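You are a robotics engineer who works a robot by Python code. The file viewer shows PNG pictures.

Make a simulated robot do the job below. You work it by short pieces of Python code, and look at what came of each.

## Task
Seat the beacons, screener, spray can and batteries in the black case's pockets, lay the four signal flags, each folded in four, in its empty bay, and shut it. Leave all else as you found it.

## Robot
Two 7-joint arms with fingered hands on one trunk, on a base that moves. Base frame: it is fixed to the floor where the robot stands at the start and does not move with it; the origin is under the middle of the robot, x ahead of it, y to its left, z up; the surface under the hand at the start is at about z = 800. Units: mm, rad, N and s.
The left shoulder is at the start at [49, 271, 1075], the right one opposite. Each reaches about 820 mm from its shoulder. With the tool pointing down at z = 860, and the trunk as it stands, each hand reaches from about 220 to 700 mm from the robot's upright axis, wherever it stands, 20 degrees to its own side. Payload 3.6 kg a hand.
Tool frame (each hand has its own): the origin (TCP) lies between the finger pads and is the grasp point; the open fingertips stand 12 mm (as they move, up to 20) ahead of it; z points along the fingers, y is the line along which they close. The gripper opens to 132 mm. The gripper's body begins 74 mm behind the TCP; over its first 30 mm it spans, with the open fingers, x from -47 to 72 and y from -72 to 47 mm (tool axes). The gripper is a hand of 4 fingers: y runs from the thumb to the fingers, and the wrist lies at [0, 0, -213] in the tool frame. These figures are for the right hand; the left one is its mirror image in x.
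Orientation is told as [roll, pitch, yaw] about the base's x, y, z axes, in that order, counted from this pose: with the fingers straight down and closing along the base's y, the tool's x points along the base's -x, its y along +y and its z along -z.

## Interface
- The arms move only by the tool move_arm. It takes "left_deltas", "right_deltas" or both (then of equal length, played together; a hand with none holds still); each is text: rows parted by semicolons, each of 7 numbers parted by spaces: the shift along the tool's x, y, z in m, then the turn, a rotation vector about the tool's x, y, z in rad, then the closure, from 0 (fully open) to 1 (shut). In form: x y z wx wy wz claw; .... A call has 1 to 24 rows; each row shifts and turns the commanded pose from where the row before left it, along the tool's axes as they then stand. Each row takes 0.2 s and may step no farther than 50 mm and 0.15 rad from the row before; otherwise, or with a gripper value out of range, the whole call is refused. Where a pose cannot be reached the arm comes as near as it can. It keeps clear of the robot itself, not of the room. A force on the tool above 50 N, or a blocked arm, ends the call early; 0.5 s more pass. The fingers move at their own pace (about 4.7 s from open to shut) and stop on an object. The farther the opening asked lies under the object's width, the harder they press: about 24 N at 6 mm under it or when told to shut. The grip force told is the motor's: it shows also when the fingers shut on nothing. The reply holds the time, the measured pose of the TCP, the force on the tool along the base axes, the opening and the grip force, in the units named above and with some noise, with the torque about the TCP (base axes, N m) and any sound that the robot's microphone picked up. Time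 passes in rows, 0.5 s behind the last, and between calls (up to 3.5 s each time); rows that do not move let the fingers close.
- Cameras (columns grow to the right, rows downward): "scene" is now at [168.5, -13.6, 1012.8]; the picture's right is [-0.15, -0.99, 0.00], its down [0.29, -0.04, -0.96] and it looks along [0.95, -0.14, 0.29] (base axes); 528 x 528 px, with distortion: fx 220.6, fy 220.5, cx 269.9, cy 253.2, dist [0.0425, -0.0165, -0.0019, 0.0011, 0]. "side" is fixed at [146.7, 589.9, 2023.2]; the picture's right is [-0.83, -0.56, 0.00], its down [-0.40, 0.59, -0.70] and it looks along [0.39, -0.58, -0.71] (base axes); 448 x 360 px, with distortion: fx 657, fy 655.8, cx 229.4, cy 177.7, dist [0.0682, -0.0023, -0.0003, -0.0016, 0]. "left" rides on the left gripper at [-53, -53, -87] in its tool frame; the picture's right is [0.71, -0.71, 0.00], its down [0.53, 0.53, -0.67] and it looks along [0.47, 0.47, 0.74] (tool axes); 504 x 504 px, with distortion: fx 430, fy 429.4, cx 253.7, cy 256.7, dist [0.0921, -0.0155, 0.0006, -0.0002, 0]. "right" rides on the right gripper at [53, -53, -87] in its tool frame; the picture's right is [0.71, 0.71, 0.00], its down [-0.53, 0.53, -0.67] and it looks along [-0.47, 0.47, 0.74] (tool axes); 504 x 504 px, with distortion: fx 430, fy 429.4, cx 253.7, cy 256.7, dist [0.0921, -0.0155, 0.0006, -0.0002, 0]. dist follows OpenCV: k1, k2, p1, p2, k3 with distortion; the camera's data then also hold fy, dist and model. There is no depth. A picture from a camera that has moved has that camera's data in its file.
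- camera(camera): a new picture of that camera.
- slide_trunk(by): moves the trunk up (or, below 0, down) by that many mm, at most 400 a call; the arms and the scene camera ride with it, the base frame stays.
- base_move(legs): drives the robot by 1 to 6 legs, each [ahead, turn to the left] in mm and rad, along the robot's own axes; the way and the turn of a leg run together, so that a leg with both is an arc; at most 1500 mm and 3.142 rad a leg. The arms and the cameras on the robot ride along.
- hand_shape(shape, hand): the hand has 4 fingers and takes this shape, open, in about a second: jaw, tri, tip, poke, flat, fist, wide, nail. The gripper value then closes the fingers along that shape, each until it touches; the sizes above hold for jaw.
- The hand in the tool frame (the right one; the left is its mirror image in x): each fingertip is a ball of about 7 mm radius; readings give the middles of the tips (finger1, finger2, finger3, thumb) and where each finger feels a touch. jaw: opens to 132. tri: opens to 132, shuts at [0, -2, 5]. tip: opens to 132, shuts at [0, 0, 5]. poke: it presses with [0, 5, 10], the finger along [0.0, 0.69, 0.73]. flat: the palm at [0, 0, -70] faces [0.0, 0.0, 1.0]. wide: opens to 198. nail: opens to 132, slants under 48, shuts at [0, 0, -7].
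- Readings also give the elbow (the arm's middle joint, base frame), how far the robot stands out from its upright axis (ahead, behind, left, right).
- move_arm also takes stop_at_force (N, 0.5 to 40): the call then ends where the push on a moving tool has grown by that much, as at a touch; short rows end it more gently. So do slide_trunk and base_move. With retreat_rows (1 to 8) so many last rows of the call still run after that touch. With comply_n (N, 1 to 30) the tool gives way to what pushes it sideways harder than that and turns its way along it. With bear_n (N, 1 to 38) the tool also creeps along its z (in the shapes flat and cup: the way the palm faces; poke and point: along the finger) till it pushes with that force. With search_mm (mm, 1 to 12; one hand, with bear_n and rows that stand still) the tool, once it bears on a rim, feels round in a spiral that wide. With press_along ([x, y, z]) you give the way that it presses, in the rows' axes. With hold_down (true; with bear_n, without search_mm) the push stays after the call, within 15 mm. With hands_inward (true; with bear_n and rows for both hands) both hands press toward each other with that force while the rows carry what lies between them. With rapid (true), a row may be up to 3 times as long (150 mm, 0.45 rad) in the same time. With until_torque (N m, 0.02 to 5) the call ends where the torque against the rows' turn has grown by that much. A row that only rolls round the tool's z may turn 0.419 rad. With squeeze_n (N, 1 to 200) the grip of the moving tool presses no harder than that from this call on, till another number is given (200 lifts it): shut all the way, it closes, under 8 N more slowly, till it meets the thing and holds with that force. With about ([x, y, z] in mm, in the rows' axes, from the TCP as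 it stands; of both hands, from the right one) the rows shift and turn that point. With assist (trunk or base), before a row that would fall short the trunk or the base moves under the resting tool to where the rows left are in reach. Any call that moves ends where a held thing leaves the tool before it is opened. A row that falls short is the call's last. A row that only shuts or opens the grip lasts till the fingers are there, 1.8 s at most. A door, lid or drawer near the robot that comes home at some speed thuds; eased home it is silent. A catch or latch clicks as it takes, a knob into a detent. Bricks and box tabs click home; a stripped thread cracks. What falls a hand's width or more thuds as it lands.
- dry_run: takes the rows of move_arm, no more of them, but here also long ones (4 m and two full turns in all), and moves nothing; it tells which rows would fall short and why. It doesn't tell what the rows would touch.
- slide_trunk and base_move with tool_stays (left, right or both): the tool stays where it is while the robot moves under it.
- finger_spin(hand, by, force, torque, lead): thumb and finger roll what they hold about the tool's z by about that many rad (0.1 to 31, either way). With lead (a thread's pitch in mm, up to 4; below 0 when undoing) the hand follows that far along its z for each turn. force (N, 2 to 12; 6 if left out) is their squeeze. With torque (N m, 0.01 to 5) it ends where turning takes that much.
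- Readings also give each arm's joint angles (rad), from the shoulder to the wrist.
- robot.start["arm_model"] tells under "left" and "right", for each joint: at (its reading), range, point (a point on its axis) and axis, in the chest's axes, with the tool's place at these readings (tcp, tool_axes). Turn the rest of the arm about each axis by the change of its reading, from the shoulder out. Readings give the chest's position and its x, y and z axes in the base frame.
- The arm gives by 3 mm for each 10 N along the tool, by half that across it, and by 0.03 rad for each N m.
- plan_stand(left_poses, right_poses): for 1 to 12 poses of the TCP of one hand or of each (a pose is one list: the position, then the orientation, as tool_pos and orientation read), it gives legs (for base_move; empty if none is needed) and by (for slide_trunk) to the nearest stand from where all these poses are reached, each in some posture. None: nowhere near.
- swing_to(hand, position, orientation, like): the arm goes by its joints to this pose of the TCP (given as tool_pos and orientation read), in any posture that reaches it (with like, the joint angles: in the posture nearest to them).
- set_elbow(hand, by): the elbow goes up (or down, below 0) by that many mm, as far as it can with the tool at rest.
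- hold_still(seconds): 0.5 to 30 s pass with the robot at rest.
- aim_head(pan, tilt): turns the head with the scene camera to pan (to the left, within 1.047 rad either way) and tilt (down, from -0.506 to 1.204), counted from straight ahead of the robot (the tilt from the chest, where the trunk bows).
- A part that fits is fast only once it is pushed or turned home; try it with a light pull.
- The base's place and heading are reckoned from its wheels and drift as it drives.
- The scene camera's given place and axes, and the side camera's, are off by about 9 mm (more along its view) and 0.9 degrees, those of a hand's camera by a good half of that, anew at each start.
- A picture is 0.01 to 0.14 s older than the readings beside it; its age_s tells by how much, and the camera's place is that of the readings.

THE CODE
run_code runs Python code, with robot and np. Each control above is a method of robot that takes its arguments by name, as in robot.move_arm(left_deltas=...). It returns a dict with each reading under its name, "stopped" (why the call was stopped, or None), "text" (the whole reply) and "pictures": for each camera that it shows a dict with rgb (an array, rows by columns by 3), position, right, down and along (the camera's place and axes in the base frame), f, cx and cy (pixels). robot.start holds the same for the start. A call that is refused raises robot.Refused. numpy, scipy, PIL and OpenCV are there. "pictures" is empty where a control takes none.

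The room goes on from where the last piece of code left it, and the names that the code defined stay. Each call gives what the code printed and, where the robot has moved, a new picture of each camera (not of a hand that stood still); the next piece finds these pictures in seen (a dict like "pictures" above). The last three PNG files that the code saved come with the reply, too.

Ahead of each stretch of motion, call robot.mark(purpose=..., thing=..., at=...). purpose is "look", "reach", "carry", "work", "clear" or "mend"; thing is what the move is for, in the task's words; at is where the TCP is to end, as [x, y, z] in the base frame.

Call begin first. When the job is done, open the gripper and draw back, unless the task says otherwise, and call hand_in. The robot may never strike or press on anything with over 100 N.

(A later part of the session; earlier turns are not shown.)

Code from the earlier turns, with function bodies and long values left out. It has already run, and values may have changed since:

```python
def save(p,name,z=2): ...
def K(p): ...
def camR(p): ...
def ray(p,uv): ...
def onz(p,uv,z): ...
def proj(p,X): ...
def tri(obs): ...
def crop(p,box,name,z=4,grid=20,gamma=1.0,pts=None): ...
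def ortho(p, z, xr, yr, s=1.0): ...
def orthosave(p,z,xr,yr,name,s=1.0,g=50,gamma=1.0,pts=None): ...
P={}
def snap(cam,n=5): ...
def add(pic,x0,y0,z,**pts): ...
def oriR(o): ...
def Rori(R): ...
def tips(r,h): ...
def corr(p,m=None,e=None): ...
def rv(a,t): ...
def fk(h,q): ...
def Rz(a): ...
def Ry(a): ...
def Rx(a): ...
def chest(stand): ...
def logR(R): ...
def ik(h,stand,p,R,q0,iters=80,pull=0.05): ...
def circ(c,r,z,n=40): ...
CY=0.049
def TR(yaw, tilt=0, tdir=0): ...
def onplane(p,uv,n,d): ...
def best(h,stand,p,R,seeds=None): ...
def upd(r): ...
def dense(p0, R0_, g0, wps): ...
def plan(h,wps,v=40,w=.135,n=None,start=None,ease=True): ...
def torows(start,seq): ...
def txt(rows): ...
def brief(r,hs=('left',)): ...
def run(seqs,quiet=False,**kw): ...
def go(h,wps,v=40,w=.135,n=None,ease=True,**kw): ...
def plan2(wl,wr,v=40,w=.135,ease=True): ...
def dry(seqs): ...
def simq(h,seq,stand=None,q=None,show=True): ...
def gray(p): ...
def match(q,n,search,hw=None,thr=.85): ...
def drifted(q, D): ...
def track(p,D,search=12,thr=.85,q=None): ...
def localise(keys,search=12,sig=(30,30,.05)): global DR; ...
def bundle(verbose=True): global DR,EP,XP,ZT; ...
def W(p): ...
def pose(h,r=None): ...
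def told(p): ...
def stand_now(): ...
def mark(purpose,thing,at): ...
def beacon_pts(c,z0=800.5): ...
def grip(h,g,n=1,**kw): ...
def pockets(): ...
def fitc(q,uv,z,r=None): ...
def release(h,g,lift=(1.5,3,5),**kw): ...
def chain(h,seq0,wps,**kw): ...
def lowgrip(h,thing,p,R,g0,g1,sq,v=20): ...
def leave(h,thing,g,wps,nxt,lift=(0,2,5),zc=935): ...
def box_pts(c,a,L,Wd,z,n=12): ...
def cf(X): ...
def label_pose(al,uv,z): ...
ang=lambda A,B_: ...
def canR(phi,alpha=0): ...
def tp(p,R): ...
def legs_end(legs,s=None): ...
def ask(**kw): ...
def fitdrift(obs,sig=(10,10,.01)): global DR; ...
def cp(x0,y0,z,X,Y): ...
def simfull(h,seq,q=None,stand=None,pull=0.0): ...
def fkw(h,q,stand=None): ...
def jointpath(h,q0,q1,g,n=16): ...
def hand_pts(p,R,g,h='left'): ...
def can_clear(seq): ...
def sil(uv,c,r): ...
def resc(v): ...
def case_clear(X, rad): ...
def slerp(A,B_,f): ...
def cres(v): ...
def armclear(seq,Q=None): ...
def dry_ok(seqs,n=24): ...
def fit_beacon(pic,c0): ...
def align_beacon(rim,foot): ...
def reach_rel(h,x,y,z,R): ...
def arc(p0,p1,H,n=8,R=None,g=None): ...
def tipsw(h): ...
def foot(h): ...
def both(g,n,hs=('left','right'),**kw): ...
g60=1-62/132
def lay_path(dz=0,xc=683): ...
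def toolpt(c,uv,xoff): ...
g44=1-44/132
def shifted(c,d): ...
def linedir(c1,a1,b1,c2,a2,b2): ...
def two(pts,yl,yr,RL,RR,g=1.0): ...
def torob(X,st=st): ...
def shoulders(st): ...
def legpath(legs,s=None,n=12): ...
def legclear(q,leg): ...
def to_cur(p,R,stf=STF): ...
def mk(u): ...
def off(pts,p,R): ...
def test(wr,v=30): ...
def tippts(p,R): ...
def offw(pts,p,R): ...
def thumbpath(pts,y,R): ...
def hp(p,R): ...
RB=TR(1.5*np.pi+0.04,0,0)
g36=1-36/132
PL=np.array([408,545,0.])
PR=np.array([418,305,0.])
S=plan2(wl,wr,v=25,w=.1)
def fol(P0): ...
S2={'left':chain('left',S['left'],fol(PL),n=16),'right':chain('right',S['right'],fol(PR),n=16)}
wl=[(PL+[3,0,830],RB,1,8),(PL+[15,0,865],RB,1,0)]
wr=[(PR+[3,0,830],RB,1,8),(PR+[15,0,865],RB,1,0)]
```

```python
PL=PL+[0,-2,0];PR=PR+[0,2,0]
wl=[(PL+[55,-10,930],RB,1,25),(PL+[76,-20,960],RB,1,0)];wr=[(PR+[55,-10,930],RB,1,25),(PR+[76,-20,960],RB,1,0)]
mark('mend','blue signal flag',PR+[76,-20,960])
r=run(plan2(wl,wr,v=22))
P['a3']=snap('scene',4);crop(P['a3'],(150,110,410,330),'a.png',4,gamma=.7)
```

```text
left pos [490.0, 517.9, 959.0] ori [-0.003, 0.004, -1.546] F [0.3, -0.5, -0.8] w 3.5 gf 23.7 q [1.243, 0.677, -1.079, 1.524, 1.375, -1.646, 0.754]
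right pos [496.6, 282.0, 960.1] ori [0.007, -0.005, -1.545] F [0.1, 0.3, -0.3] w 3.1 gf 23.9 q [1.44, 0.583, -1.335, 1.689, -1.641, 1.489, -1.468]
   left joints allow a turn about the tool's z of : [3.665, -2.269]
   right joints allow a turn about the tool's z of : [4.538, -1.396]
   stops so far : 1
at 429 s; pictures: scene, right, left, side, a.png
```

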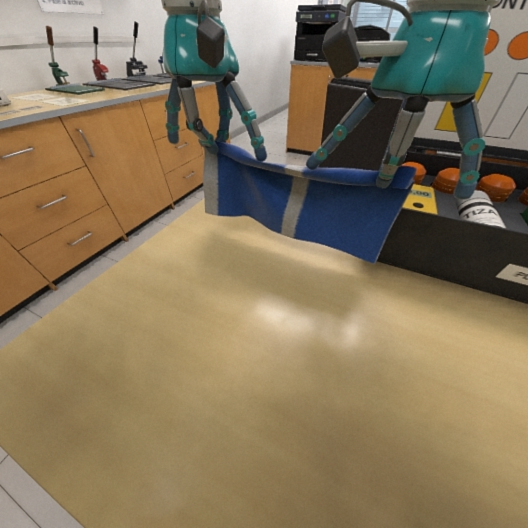

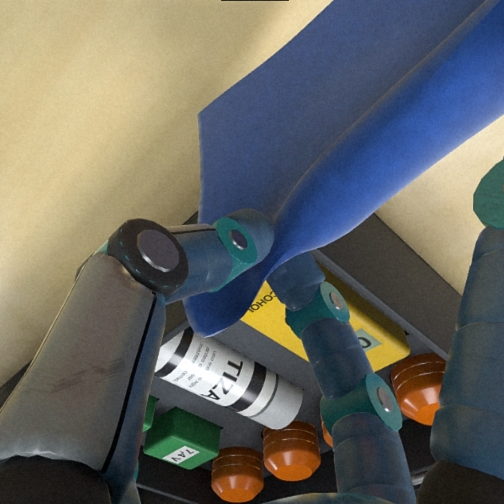

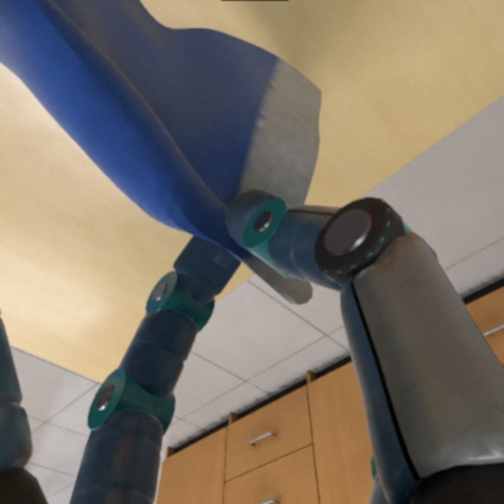

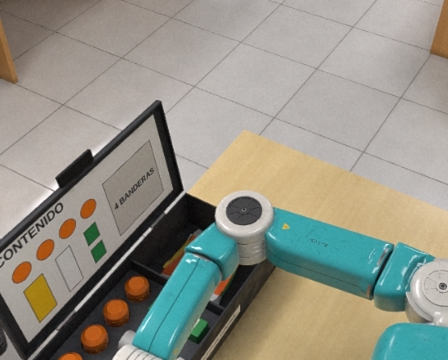

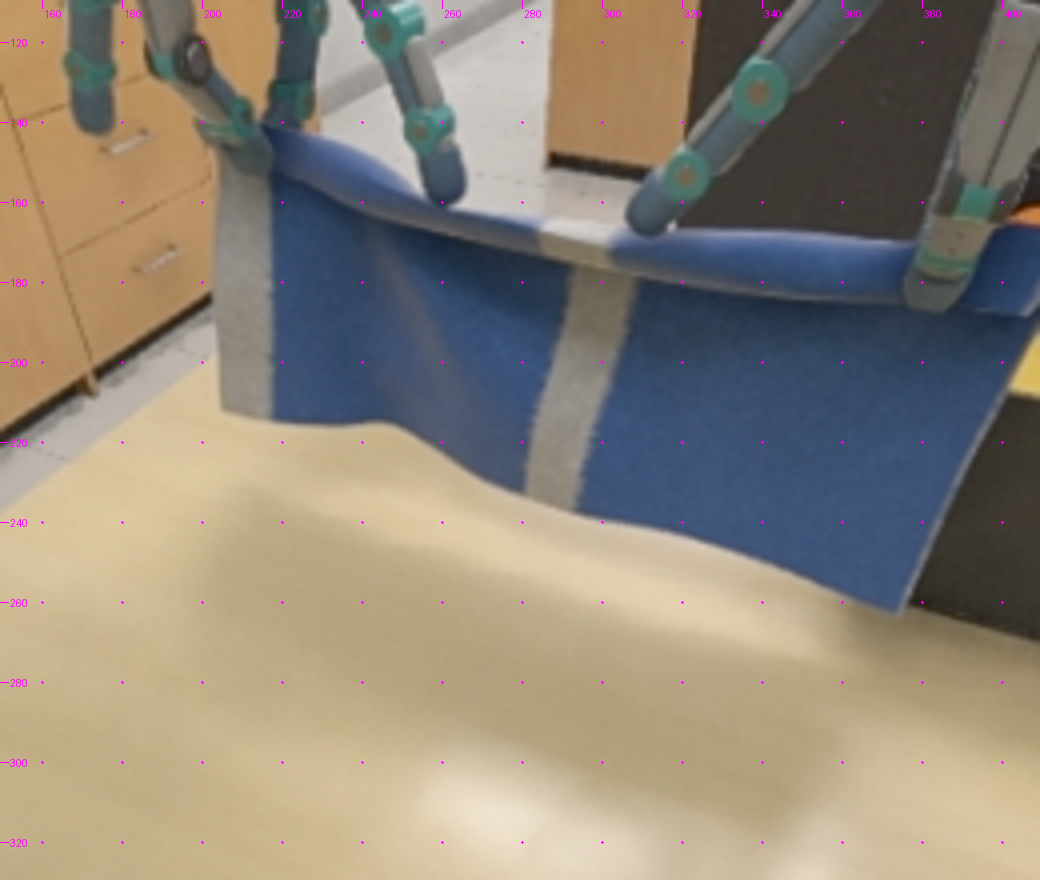

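```python
C=W('a3')
for uv in [(205,212),(246,215),(287,236),(374,262)]: print(onplane(C,uv,np.array([1,0.04,0]),490+0.04*400).round())
pl=PL+[76,-20,0];pr=PR+[76,-20,0]
pts=[(-14,0,938,20),(-68,0,888,20),(-112,0,848,12),(-136,0,826,0)]
S=plan2(offw(pts,pl,RB),offw(pts,pr,RB),v=22)
print(len(S['left']),dry_ok(S))
mark('mend','blue signal flag',S['right'][-1][0])
r=run(S)
P['a4']=snap('scene',4);crop(P['a4'],(130,160,410,380),'a.png',4,gamma=.7)
```

```text
[483. 566. 835.]
[487. 474. 855.]
[490. 396. 836.]
[496. 257. 835.]
11 every row is in reach
left pos [354.1, 519.2, 826.4] ori [0.002, -0.007, -1.54] F [0.5, -0.4, -0.4] w 3.5 gf 24.5 q [0.89, 0.855, -1.222, 1.97, 1.105, -1.44, 0.986]
right pos [359.2, 283.8, 825.8] ori [-0.005, 0.002, -1.545] F [-0.3, 0.2, -0.2] w 3.1 gf 24.0 q [1.225, 0.377, -1.559, 1.869, -1.977, 1.363, -1.073]
   left joints allow a turn about the tool's z of : [4.189, -2.443]
   right joints allow a turn about the tool's z of : [4.538, -2.094]
   stops so far : 1
at 432 s; pictures: scene, right, left, side, a.png
```

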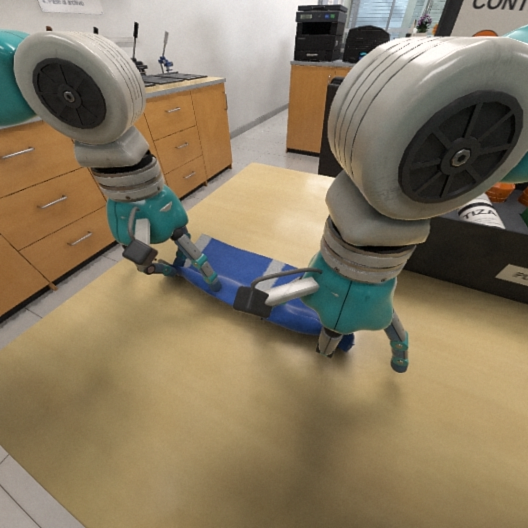

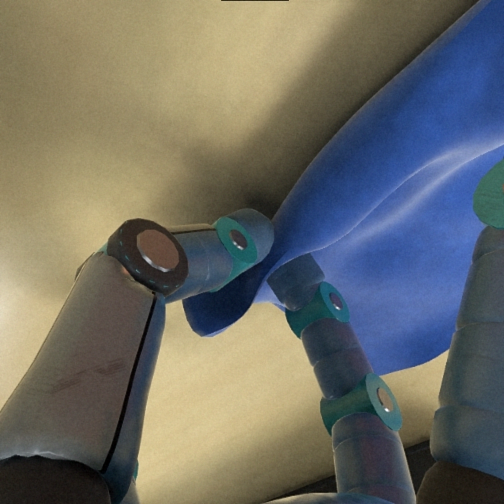

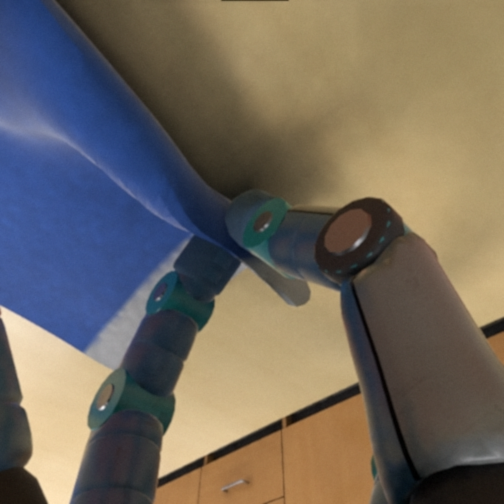

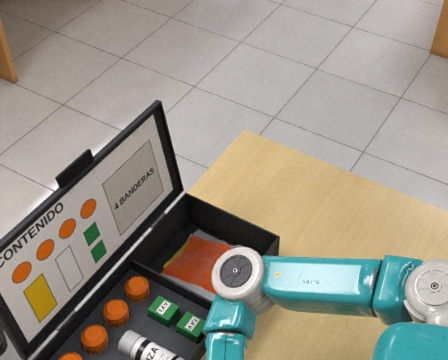

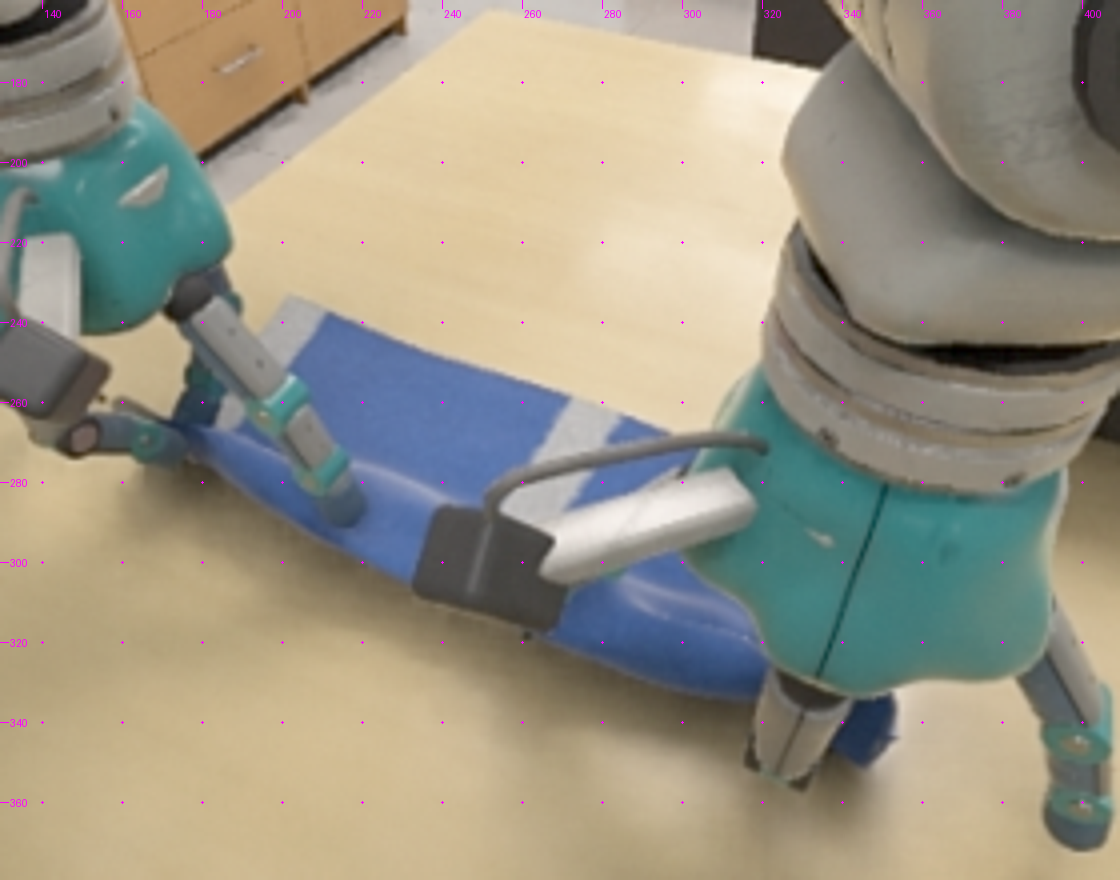

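```python
C=W('a4')
for uv in [(201,233),(212,237),(240,248),(272,258),(285,262)]: print(onz(C,uv,803).round())
P['l4']=snap('left',4);P['r4']=snap('right',4)
crop(P['l4'],(0,150,330,480),'l.png',3,gamma=.8);crop(P['r4'],(174,120,504,450),'r.png',3,gamma=.7)
print(onz(W('l4'),(87,352),803).round(),onz(W('l4'),(2,306),803).round(),onz(W('r4'),(375,375),803).round(),onz(W('r4'),(445,352),803).round())
```

```text
[459. 563. 803.]
[459. 537. 803.]
[458. 473. 803.]
[462. 410. 803.]
[463. 386. 803.]
[457. 537. 803.] [454. 499. 803.] [466. 264. 803.] [470. 296. 803.]
at 432 s; pictures: l.png, r.png
```

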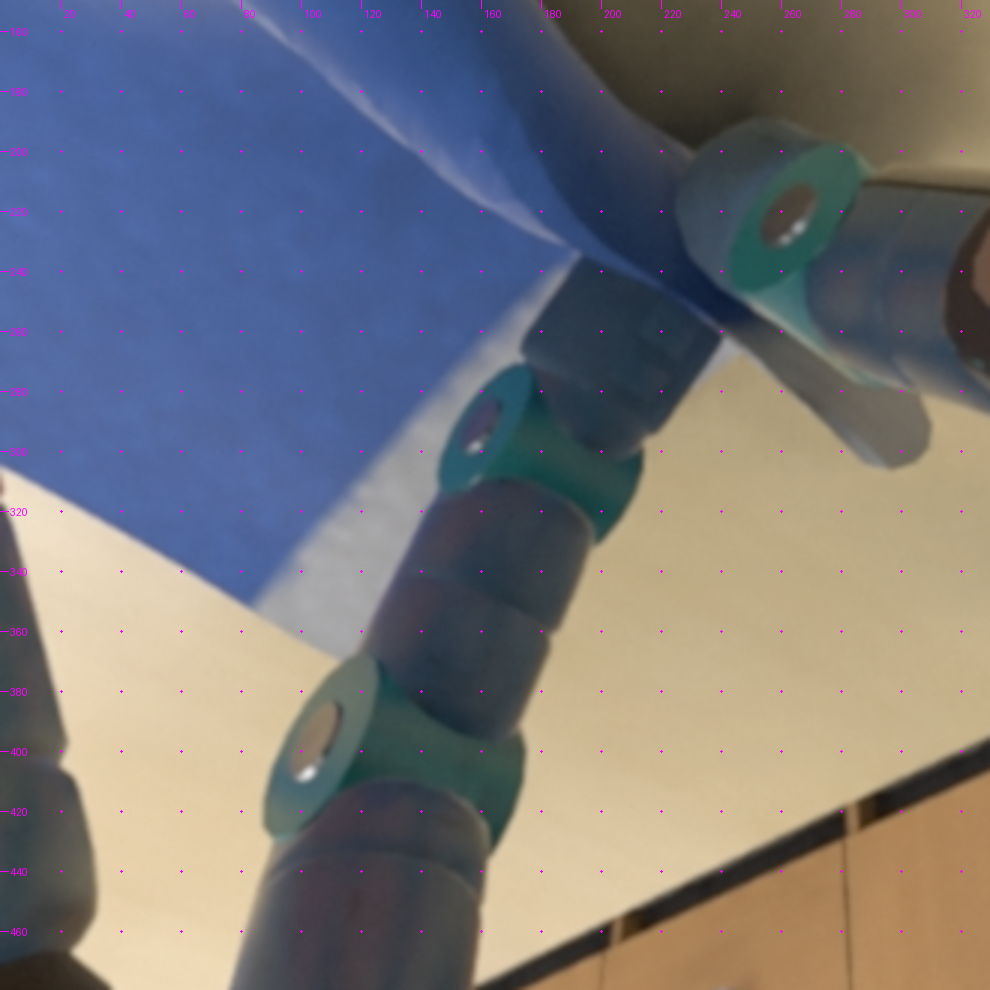

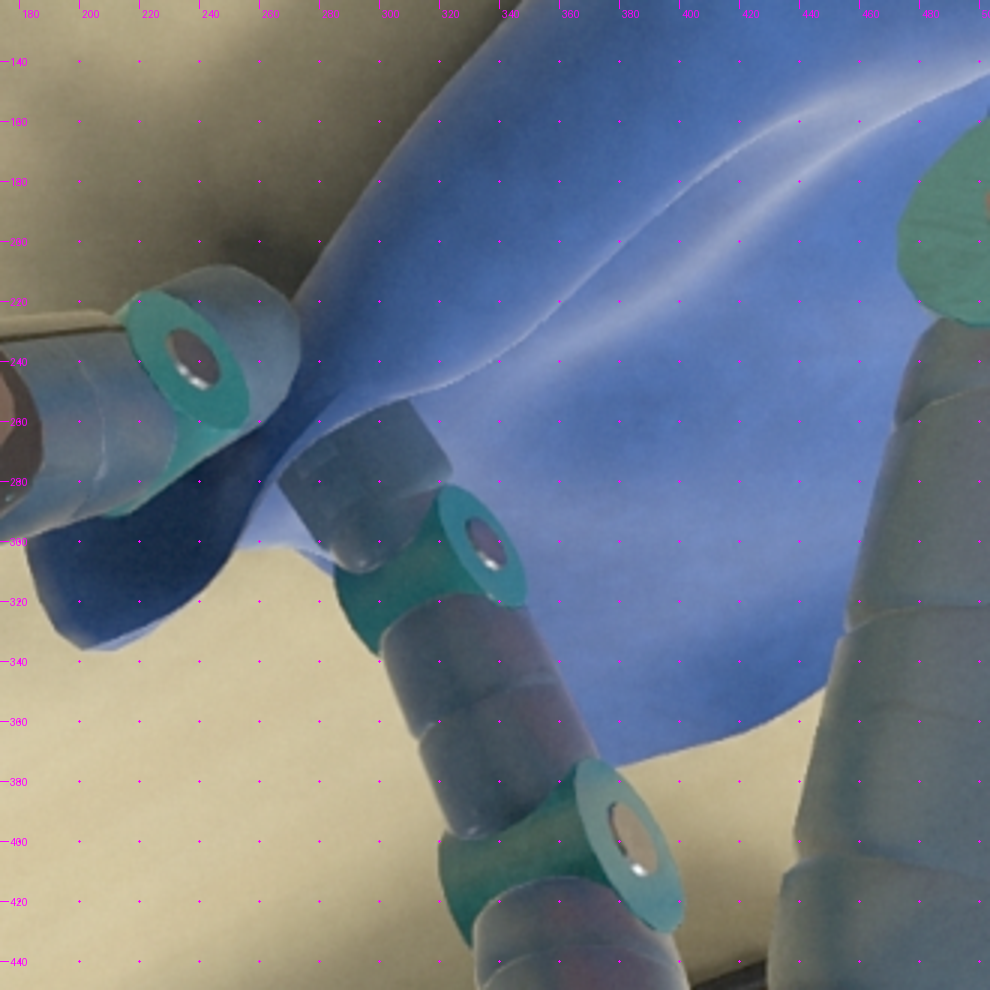

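```python
pl=pose('left')[0]*[1,1,0];pr=pose('right')[0]*[1,1,0]
def rel(p): 
    s=[(p+[-4,0,821],RB,1.0),(p+[-7,0,818],RB,1.0)]
    for k in range(1,9):
        f=k/8; s.append((p+[-7-20*f,0,818+2*f],RB,1-(1-g44)*min(1,f*1.15)))
    s+=[(p+[-33,0,823],RB,g44),(p+[-40,0,828],RB,g44),(p+[-44,0,838],RB,g44),(p+[-42,0,855],RB,g44),(p+[-38,0,868],RB,g44)]
    return s
S={'left':rel(pl),'right':rel(pr)}
print(dry_ok(S))
for h in S:
    Q,E,PT=simfull(h,S[h]);print(h,np.max(E,axis=0),Q[-1].round(2),PT[-1,3].round())
```

```text
every row is in reach
left 0.00010388203975400474 [ 0.9   0.97 -1.18  2.2   1.15 -1.51  1.09] [ 145.  758. 1109.]
right 8.190764047641352e-05 [ 1.28  0.34 -1.5   2.01 -1.95  1.47 -0.91] [ 483.   52. 1120.]
at 432 s; pictures: scene, side
```

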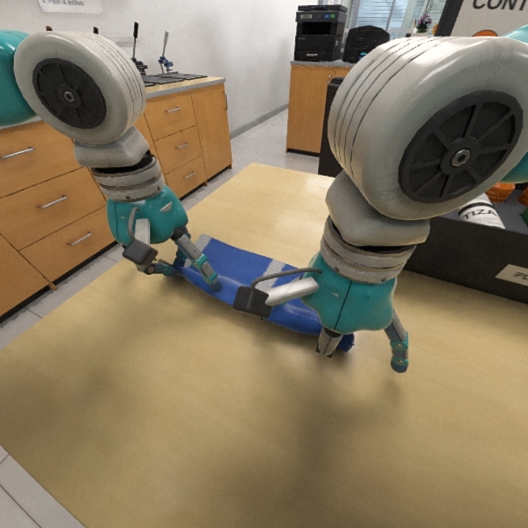

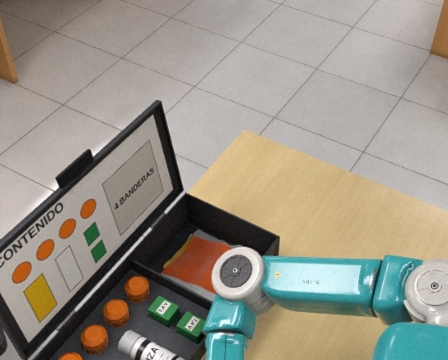

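```python
mark('clear','blue signal flag',S['right'][-1][0])
r=run(S)
P['a5']=snap('scene',4);crop(P['a5'],(110,180,410,400),'a.png',4,gamma=.7)
```

```text
left pos [316.1, 520.1, 868.3] ori [-0.004, 0.001, -1.548] F [0.3, -0.3, -0.6] w 43.0 gf 0.0 q [0.897, 0.956, -1.176, 2.182, 1.155, -1.52, 1.079]
right pos [321.8, 283.5, 867.5] ori [0.0, -0.002, -1.541] F [-0.1, 0.2, -0.4] w 44.4 gf 0.1 q [1.279, 0.346, -1.51, 2.007, -1.936, 1.457, -0.927]
   left joints allow a turn about the tool's z of : [4.189, -2.094]
   right joints allow a turn about the tool's z of : [4.189, -2.094]
   stops so far : 1
at 435 s; pictures: scene, right, left, side, a.png
```

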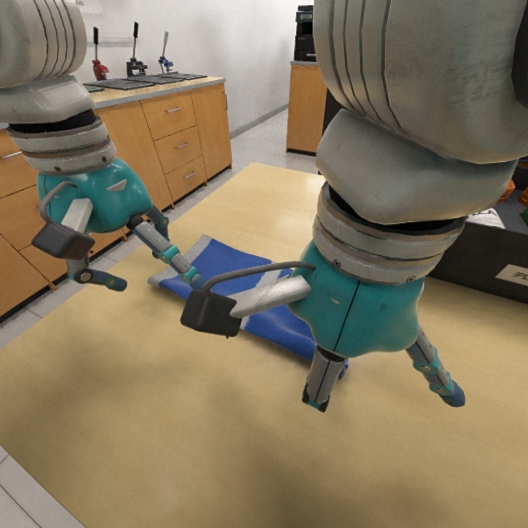

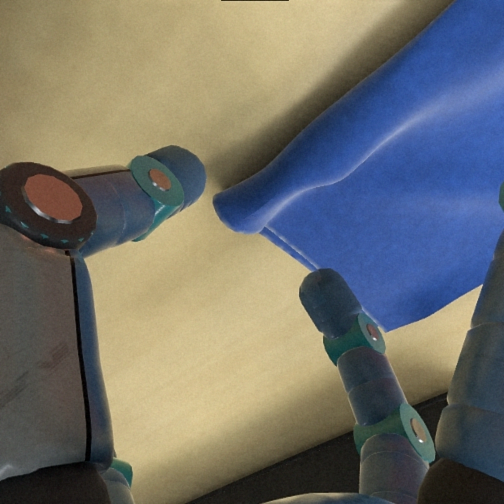

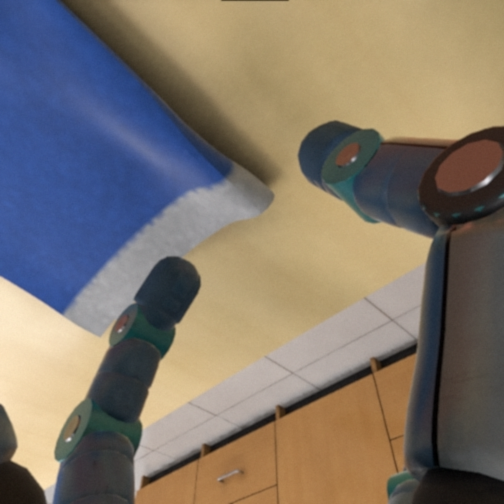

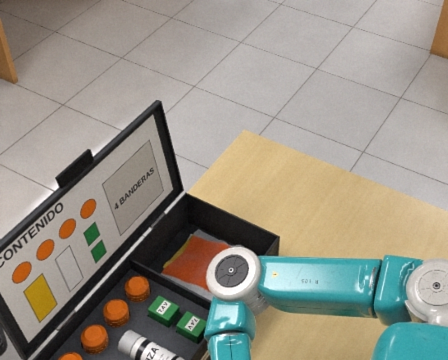

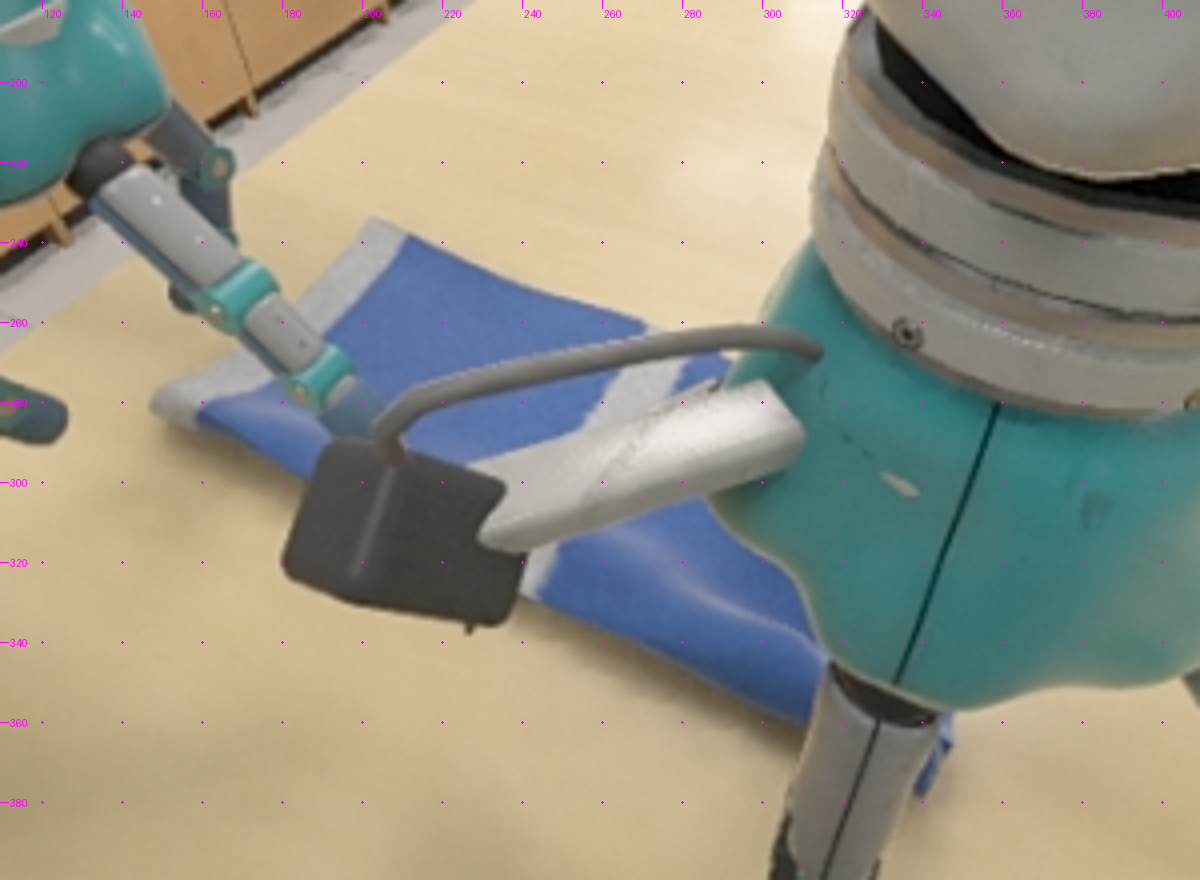

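```python
C=W('a5');P['l5']=snap('left',4);P['r5']=snap('right',4)
for n,uv,z in [('Lfar',(202,234),803),('Lnear',(147,281),808),('stripe far+',(271,260),803),('stripe near-',(244,329),803),('near',(311,360),803),('near',(186,298),803),('stripe+ mid',(262,274),804)]: print(n,onz(C,uv,z).round())
L=W('l5');R_=W('r5')
print(onz(L,(100,335),803).round(),onz(L,(273,197),808).round(),onz(L,(68,2),805).round())
print(onz(R_,(388,329),803).round(),onz(R_,(500,283),803).round(),onz(R_,(263,232),804).round(),onz(R_,(450,2),805).round(),tri([(R_,(216,203)),(C,(339,378))]))
a=ortho(L,804,(290,500),(230,600),2.5);b=ortho(R_,804,(290,500),(230,600),2.5)
a[:,a.shape[1]//2:]=b[:,a.shape[1]//2:]
orthosave(a,804,(290,500),(230,600),'o.png',2.5,50)
orthosave(C,804,(290,500),(230,600),'o2.png',2.5,50)
```

```text
Lfar [457. 559. 803.]
Lnear [324. 552. 808.]
stripe far+ [457. 409. 803.]
stripe near- [327. 383. 803.]
near [331. 293. 803.]
near [330. 483. 803.]
stripe+ mid [421. 407. 804.]
[457. 558. 803.] [321. 551. 808.] [322. 457. 805.]
[455. 266. 803.] [460. 326. 803.] [354. 261. 804.] [325. 364. 805.] (array([324.879, 259.923, 810.308]), [np.float64(0.3082098224444758), np.float64(0.30820982244471556)])
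at 435 s; pictures: o.png, o2.png
```

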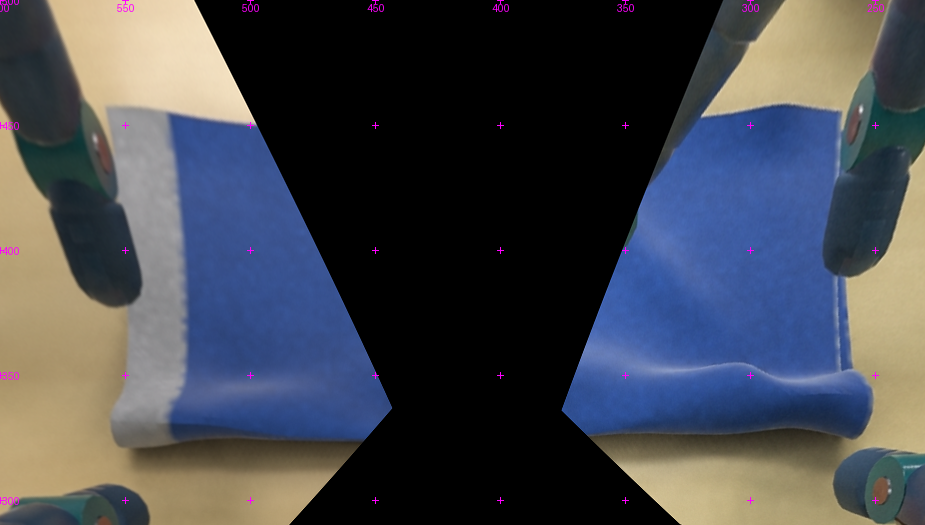

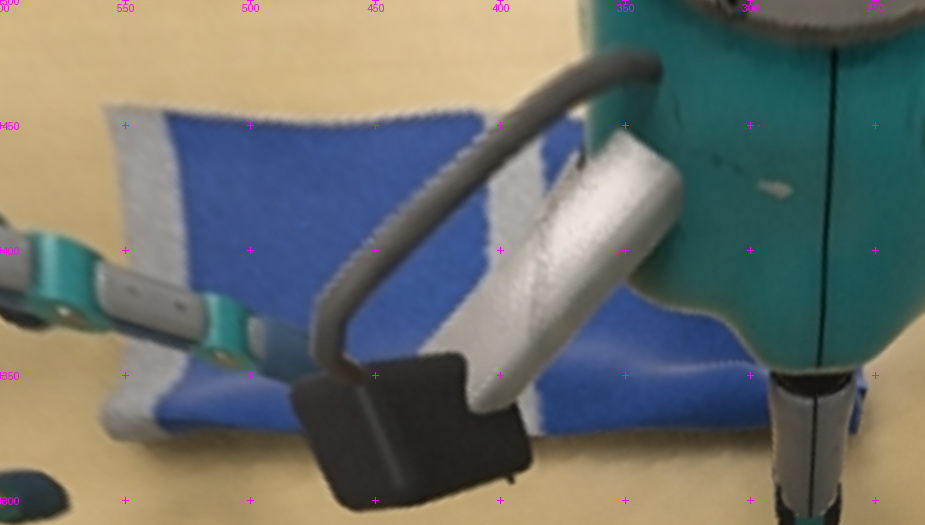

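```python
PM=np.array([390,408,0.]);RM=TR(np.pi,0,0)
pl,Rl=pose('left')
wl=[(np.array([322,600,890.]),Rl,0.4,30),(np.array([330,690,910.]),Rl,0.0,0)]
wr=[(np.array([365,345,875.]),slerp(RB,RM,.55),g60,30),(PM+[0,0,852],RM,g60,12),(PM+[0,0,819],RM,g60,0)]
S=plan2(wl,wr,v=30)
print(len(S['left']),dry_ok(S))
for (pl_,Rl_,_),(pr_,Rr_,_) in zip(S['left'],S['right']):
    A=hp(pl_,Rl_);B=hp(pr_,Rr_)
    print(pl_.round(),pr_.round(),np.min(np.linalg.norm(A[:,None]-B[None],axis=2)).round(),np.round(case_clear(B,9),1))
Rt=TR(np.pi+CY,0.34,np.pi/2);Rt2=TR(np.pi+CY,0.25,np.pi/2)
car=[(PM+[0,0,890],RM,1,10),(np.array([420,390,975.]),RM,1,40),(np.array([510,290,1058.]),slerp(RM,Rt,.4),1,50),(np.array([678,66,1056.]),Rt,1,0)]
s2=chain('right',S['right'],car,v=35)
print(dry_ok({'right':s2}))
for h,s in (('left',S['left']),('right',s2)):
    Q,E,PT=simfull(h,s);print(h,np.max(E,axis=0));print(Q[::3].round(2));print(PT[::3,3].round())
```

```text
15 every row is in reach
[311. 529. 870.] [323. 291. 868.] 48.0 [158.5 403.6]
[313. 541. 874.] [329. 299. 869.] 58.0 [152.8 397.7]
[315. 553. 877.] [336. 308. 870.] 73.0 [147.8 392.7]
[317. 566. 880.] [342. 316. 871.] 90.0 [143.8 388.4]
[319. 578. 884.] [349. 325. 872.] 107.0 [140.5 384.9]
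[320. 590. 887.] [356. 333. 873.] 126.0 [138.2 374.7]
[322. 602. 890.] [362. 342. 874.] 128.0 [136.7 360.2]
[323. 614. 893.] [368. 352. 873.] 126.0 [137.3 347.5]
[324. 627. 896.] [372. 363. 869.] 124.0 [140.1 336.7]
[325. 639. 899.] [376. 374. 865.] 124.0 [143.9 326.9]
[327. 652. 901.] [381. 385. 860.] 126.0 [141.3 318.3]
[328. 664. 904.] [385. 396. 856.] 129.0 [137.7 311. ]
[329. 676. 907.] [390. 407. 850.] 135.0 [134.6 304.6]
[330. 686. 909.] [390. 408. 829.] 149.0 [134.4 300.8]
[330. 690. 910.] [390. 408. 819.] 156.0 [134.4 299.2]
every row is in reach
left 1.2701749296106807e-05
[[ 0.9   0.96 -1.18  2.18  1.16 -1.52  1.08]
 [ 0.9   1.05 -1.14  2.18  1.2  -1.49  0.99]
 [ 0.9   1.14 -1.11  2.14  1.26 -1.46  0.87]
 [ 0.89  1.22 -1.08  2.08  1.32 -1.42  0.75]
 [ 0.89  1.29 -1.06  2.01  1.38 -1.4   0.62]
 [ 0.89  1.32 -1.04  1.96  1.41 -1.39  0.53]]
[[ 141.  761. 1112.]
 [ 122.  775. 1131.]
 [ 104.  786. 1148.]
 [  87.  793. 1164.]
 [  73.  798. 1177.]]
right 0.0001336353557621581
[[ 1.28  0.35 -1.51  2.01 -1.94  1.46 -0.93]
 [ 1.27  0.31 -1.45  1.91 -1.93  1.5  -0.67]
 [ 1.25  0.26 -1.39  1.79 -1.93  1.53 -0.39]
 [ 1.24  0.19 -1.34  1.62 -1.95  1.55 -0.12]
 [ 1.22  0.08 -1.3   1.42 -1.99  1.54  0.15]
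 [ 1.18  0.02 -1.33  1.27 -2.04  1.47  0.22]
 [ 1.29  0.09 -1.21  1.42 -1.94  1.63  0.28]
 [ 1.37  0.26 -1.07  1.56 -1.82  1.75  0.25]
 [ 1.34  0.52 -0.93  1.72 -1.73  1.77  0.13]
 [ 1.23  0.77 -0.81  1.77 -1.67  1.73 -0.1 ]
 [ 1.11  0.97 -0.7   1.7  -1.61  1.66 -0.4 ]
 [ 1.04  1.08 -0.62  1.5  -1.55  1.63 -0.71]]
[[ 482.   53. 1120.]
 [ 477.   61. 1112.]
 [ 470.   74. 1106.]
 [ 455.   96. 1096.]
 [ 435.  122. 1086.]
 [ 431.  123. 1081.]
 [ 458.  114. 1127.]
 [ 491.   60. 1158.]
 [ 508.  -21. 1173.]
 [ 500. -105. 1170.]
 [ 480. -165. 1171.]
 [ 469. -187. 1174.]]
at 435 s; pictures: scene, side
```

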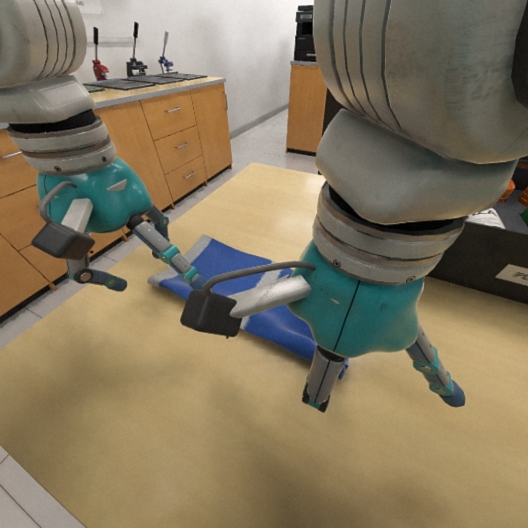

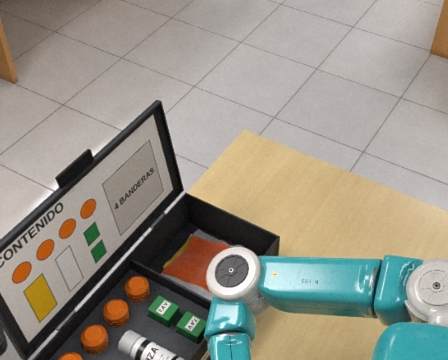

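```python
mark('reach','blue signal flag',PM+[0,0,815])
r=run(S)
print(tipsw('right'))
P['a6']=snap('scene',4);crop(P['a6'],(110,180,410,400),'a.png',4,gamma=.7)
```

```text
left pos [337.8, 687.0, 910.4] ori [0.0, 0.005, -1.548] F [0.4, -0.6, -0.5] w 131.6 gf 0.2 q [0.89, 1.311, -1.054, 1.95, 1.41, -1.391, 0.538]
right pos [394.9, 405.4, 819.5] ori [0.004, 0.0, 3.128] F [-0.3, 0.3, -0.4] w 61.6 gf 0.1 q [1.18, 0.014, -1.335, 1.248, -2.021, 1.464, 0.202]
   left joints allow a turn about the tool's z of : [3.491, -2.443]
   right joints allow a turn about the tool's z of : [2.793, -3.142]
   stops so far : 1
[[481.985 408.315 825.602]
 [390.975 372.092 813.947]
 [295.485 409.172 827.599]
 [389.894 446.395 814.45 ]]
at 439 s; pictures: scene, right, left, side, a.png
```

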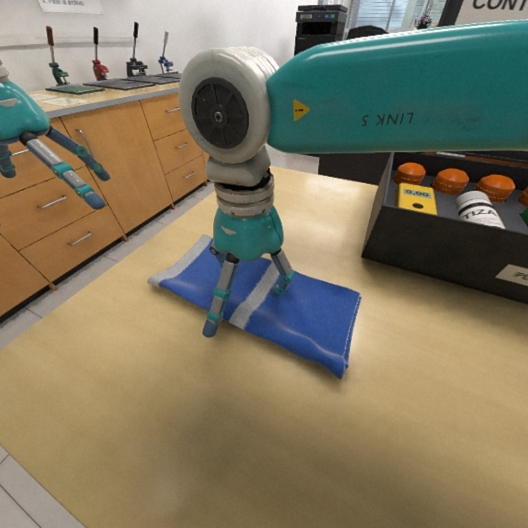

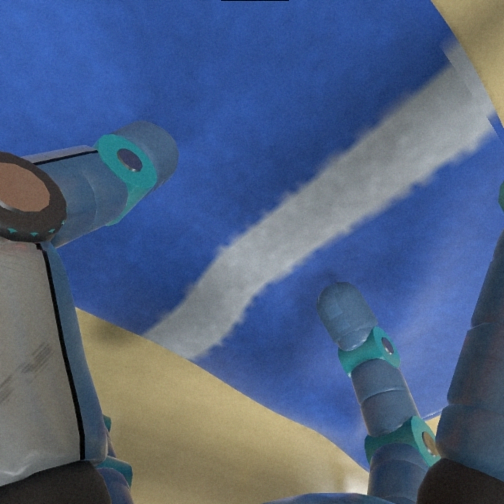

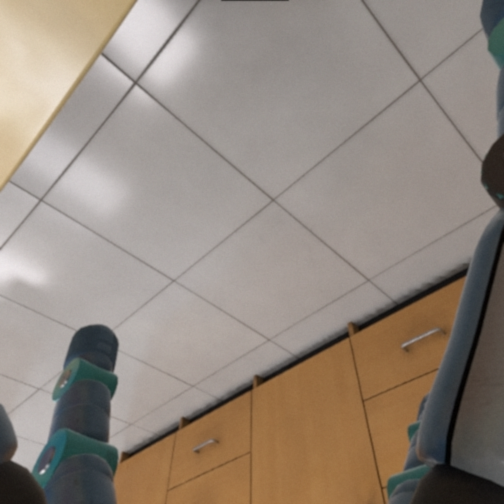

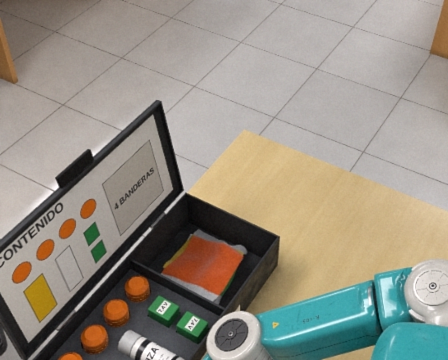

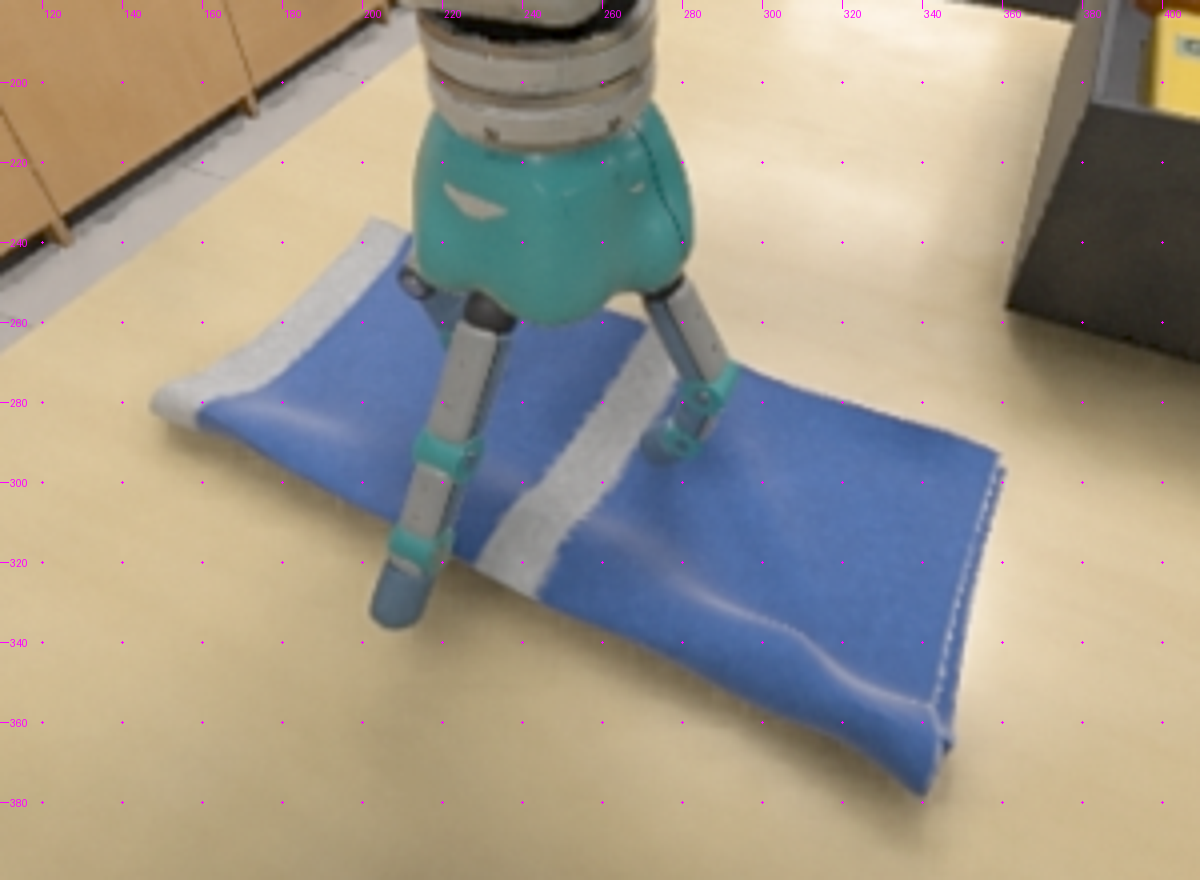

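```python
mark('work','blue signal flag',PM+[0,0,812])
both(g60,4,hs=('right',),bear_n=7)
both(1.0,3,hs=('right',),bear_n=7)
mark('carry','blue signal flag',PM+[0,0,885])
r=go('right',[(PM+[0,0,885],RM,1.0,0)],v=18)
P['a7']=snap('scene',4);crop(P['a7'],(110,160,410,400),'a.png',4,gamma=.7)
```

```text
right pos [395.7, 405.4, 811.5] ori [0.002, 0.002, 3.128] F [-0.2, -0.5, 5.7] w 61.9 gf 0.1 q [1.169, 0.007, -1.346, 1.225, -2.028, 1.447, 0.192]
   left_mean force : [0.42, -0.57, -0.57]
   right_mean force : [0.0, 0.09, 0.49]
   right joints allow a turn about the tool's z of : [2.793, -3.142]
   stops so far : 1
[[[91.5, 0.6, -6.1], [0.5, 36.8, 5.7], [-95.0, -0.2, -8.1], [-0.6, -37.5, 4.9]]]
right pos [394.4, 405.6, 812.0] ori [-0.002, 0.0, 3.129] F [-1.9, -0.2, 7.7] w 0.0 gf 24.1 q [1.169, 0.007, -1.346, 1.23, -2.028, 1.443, 0.194]
   left_mean force : [0.36, -0.55, -0.55]
   right_mean force : [-1.46, -0.29, 6.54]
   right joints allow a turn about the tool's z of : [2.967, -3.142]
   stops so far : 1
[[[83.0, -0.3, 1.7], [0.1, 13.2, 4.8], [-81.8, -0.1, 2.3], [-0.8, 0.0, 5.9]]]
right pos [394.7, 404.2, 881.4] ori [0.0, 0.0, 3.128] F [-0.3, 0.1, -0.2] w 0.0 gf 24.5 q [1.267, 0.068, -1.262, 1.375, -1.944, 1.567, 0.264]
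   right joints allow a turn about the tool's z of : [2.967, -3.316]
   stops so far : 1
  off target right [ 0.3 -0.3 -3.6]
at 446 s; pictures: scene, right, side, a.png
```

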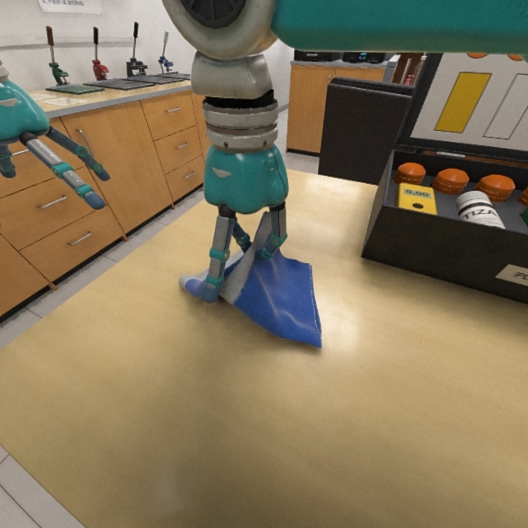

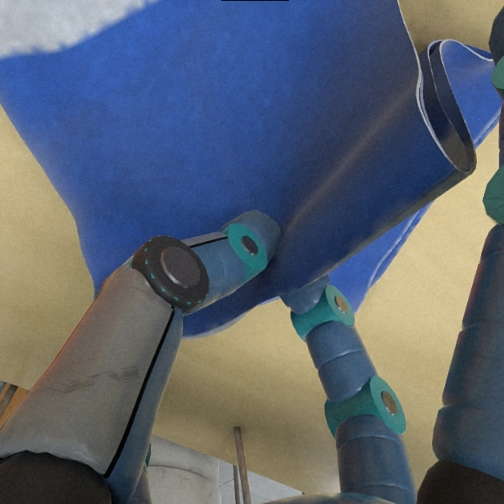

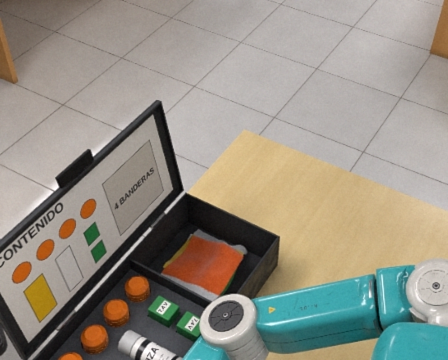

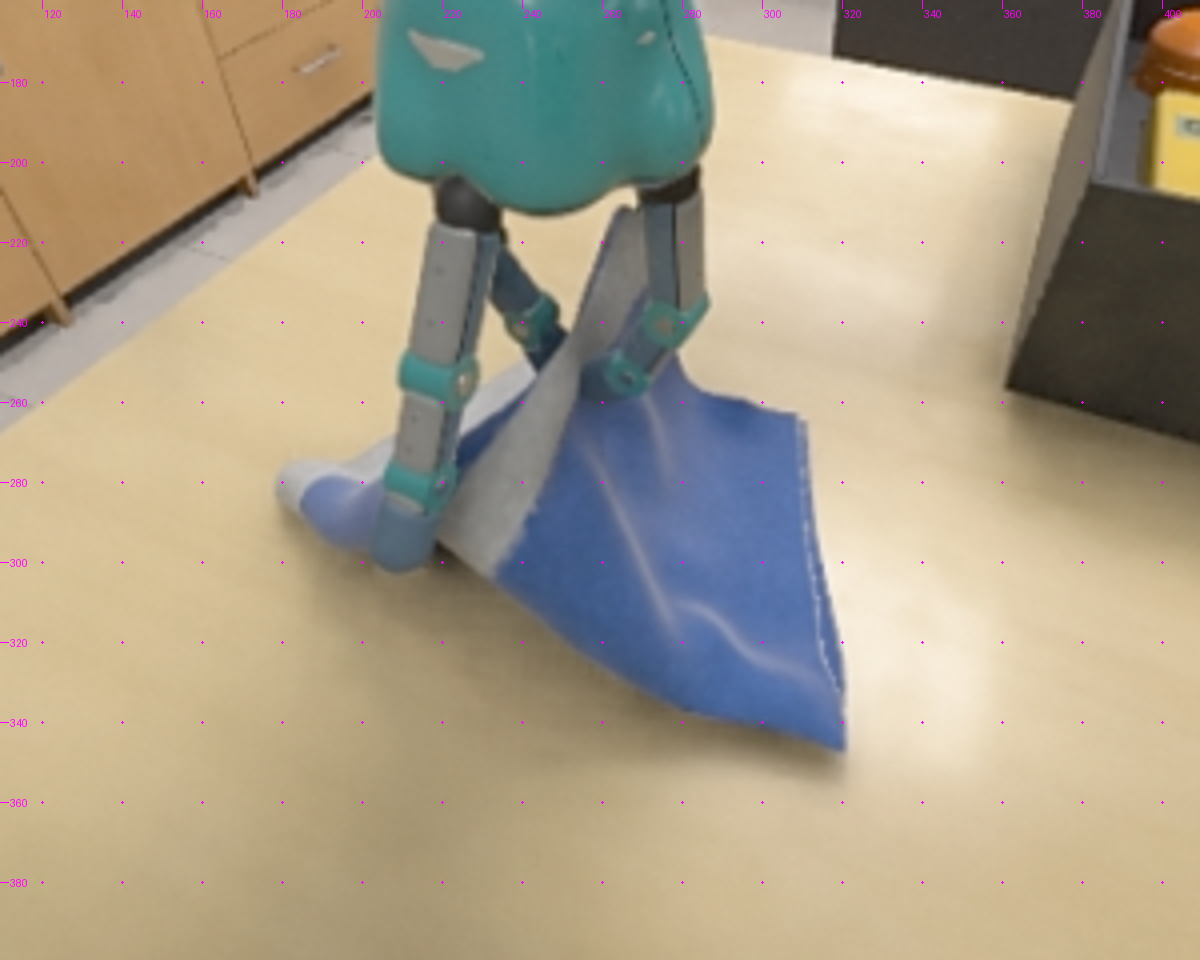

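```python
car=[(np.array([408,395,985.]),RM,1,40),(np.array([470,320,1058.]),slerp(RM,Rt,.3),1,50),(np.array([678,66,1056.]),Rt,1,0)]
s2=plan('right',car,v=32)
ok=dry_ok({'right':s2});print(len(s2),ok)
print(np.array([s[0] for s in s2]).round())
if 'every row' in ok:
    mark('carry','blue signal flag',[678,66,1056])
    r=run({'right':s2})
    P['s8']=snap('side',4);crop(P['s8'],(60,150,310,360),'s.png',4,gamma=.8)
```

```text
19 every row is in reach
[[ 393.  406.  898.]
 [ 398.  402.  929.]
 [ 404.  398.  959.]
 [ 414.  387.  986.]
 [ 428.  371. 1008.]
 [ 444.  352. 1027.]
 [ 461.  331. 1043.]
 [ 479.  309. 1054.]
 [ 499.  285. 1058.]
 [ 518.  261. 1058.]
 [ 538.  237. 1057.]
 [ 558.  213. 1057.]
 [ 578.  189. 1057.]
 [ 597.  165. 1057.]
 [ 617.  141. 1057.]
 [ 637.  117. 1056.]
 [ 656.   92. 1056.]
 [ 671.   74. 1056.]
 [ 678.   66. 1056.]]
right pos [677.6, 58.4, 1057.0] ori [-0.341, 0.019, -3.11] F [0.0, -0.1, -0.1] w 0.0 gf 23.9 q [1.082, 1.122, -0.73, 1.442, -1.477, 1.567, -0.777]
   right joints allow a turn about the tool's z of : [3.84, -2.094]
   stops so far : 1
at 451 s; pictures: scene, right, side, s.png
```

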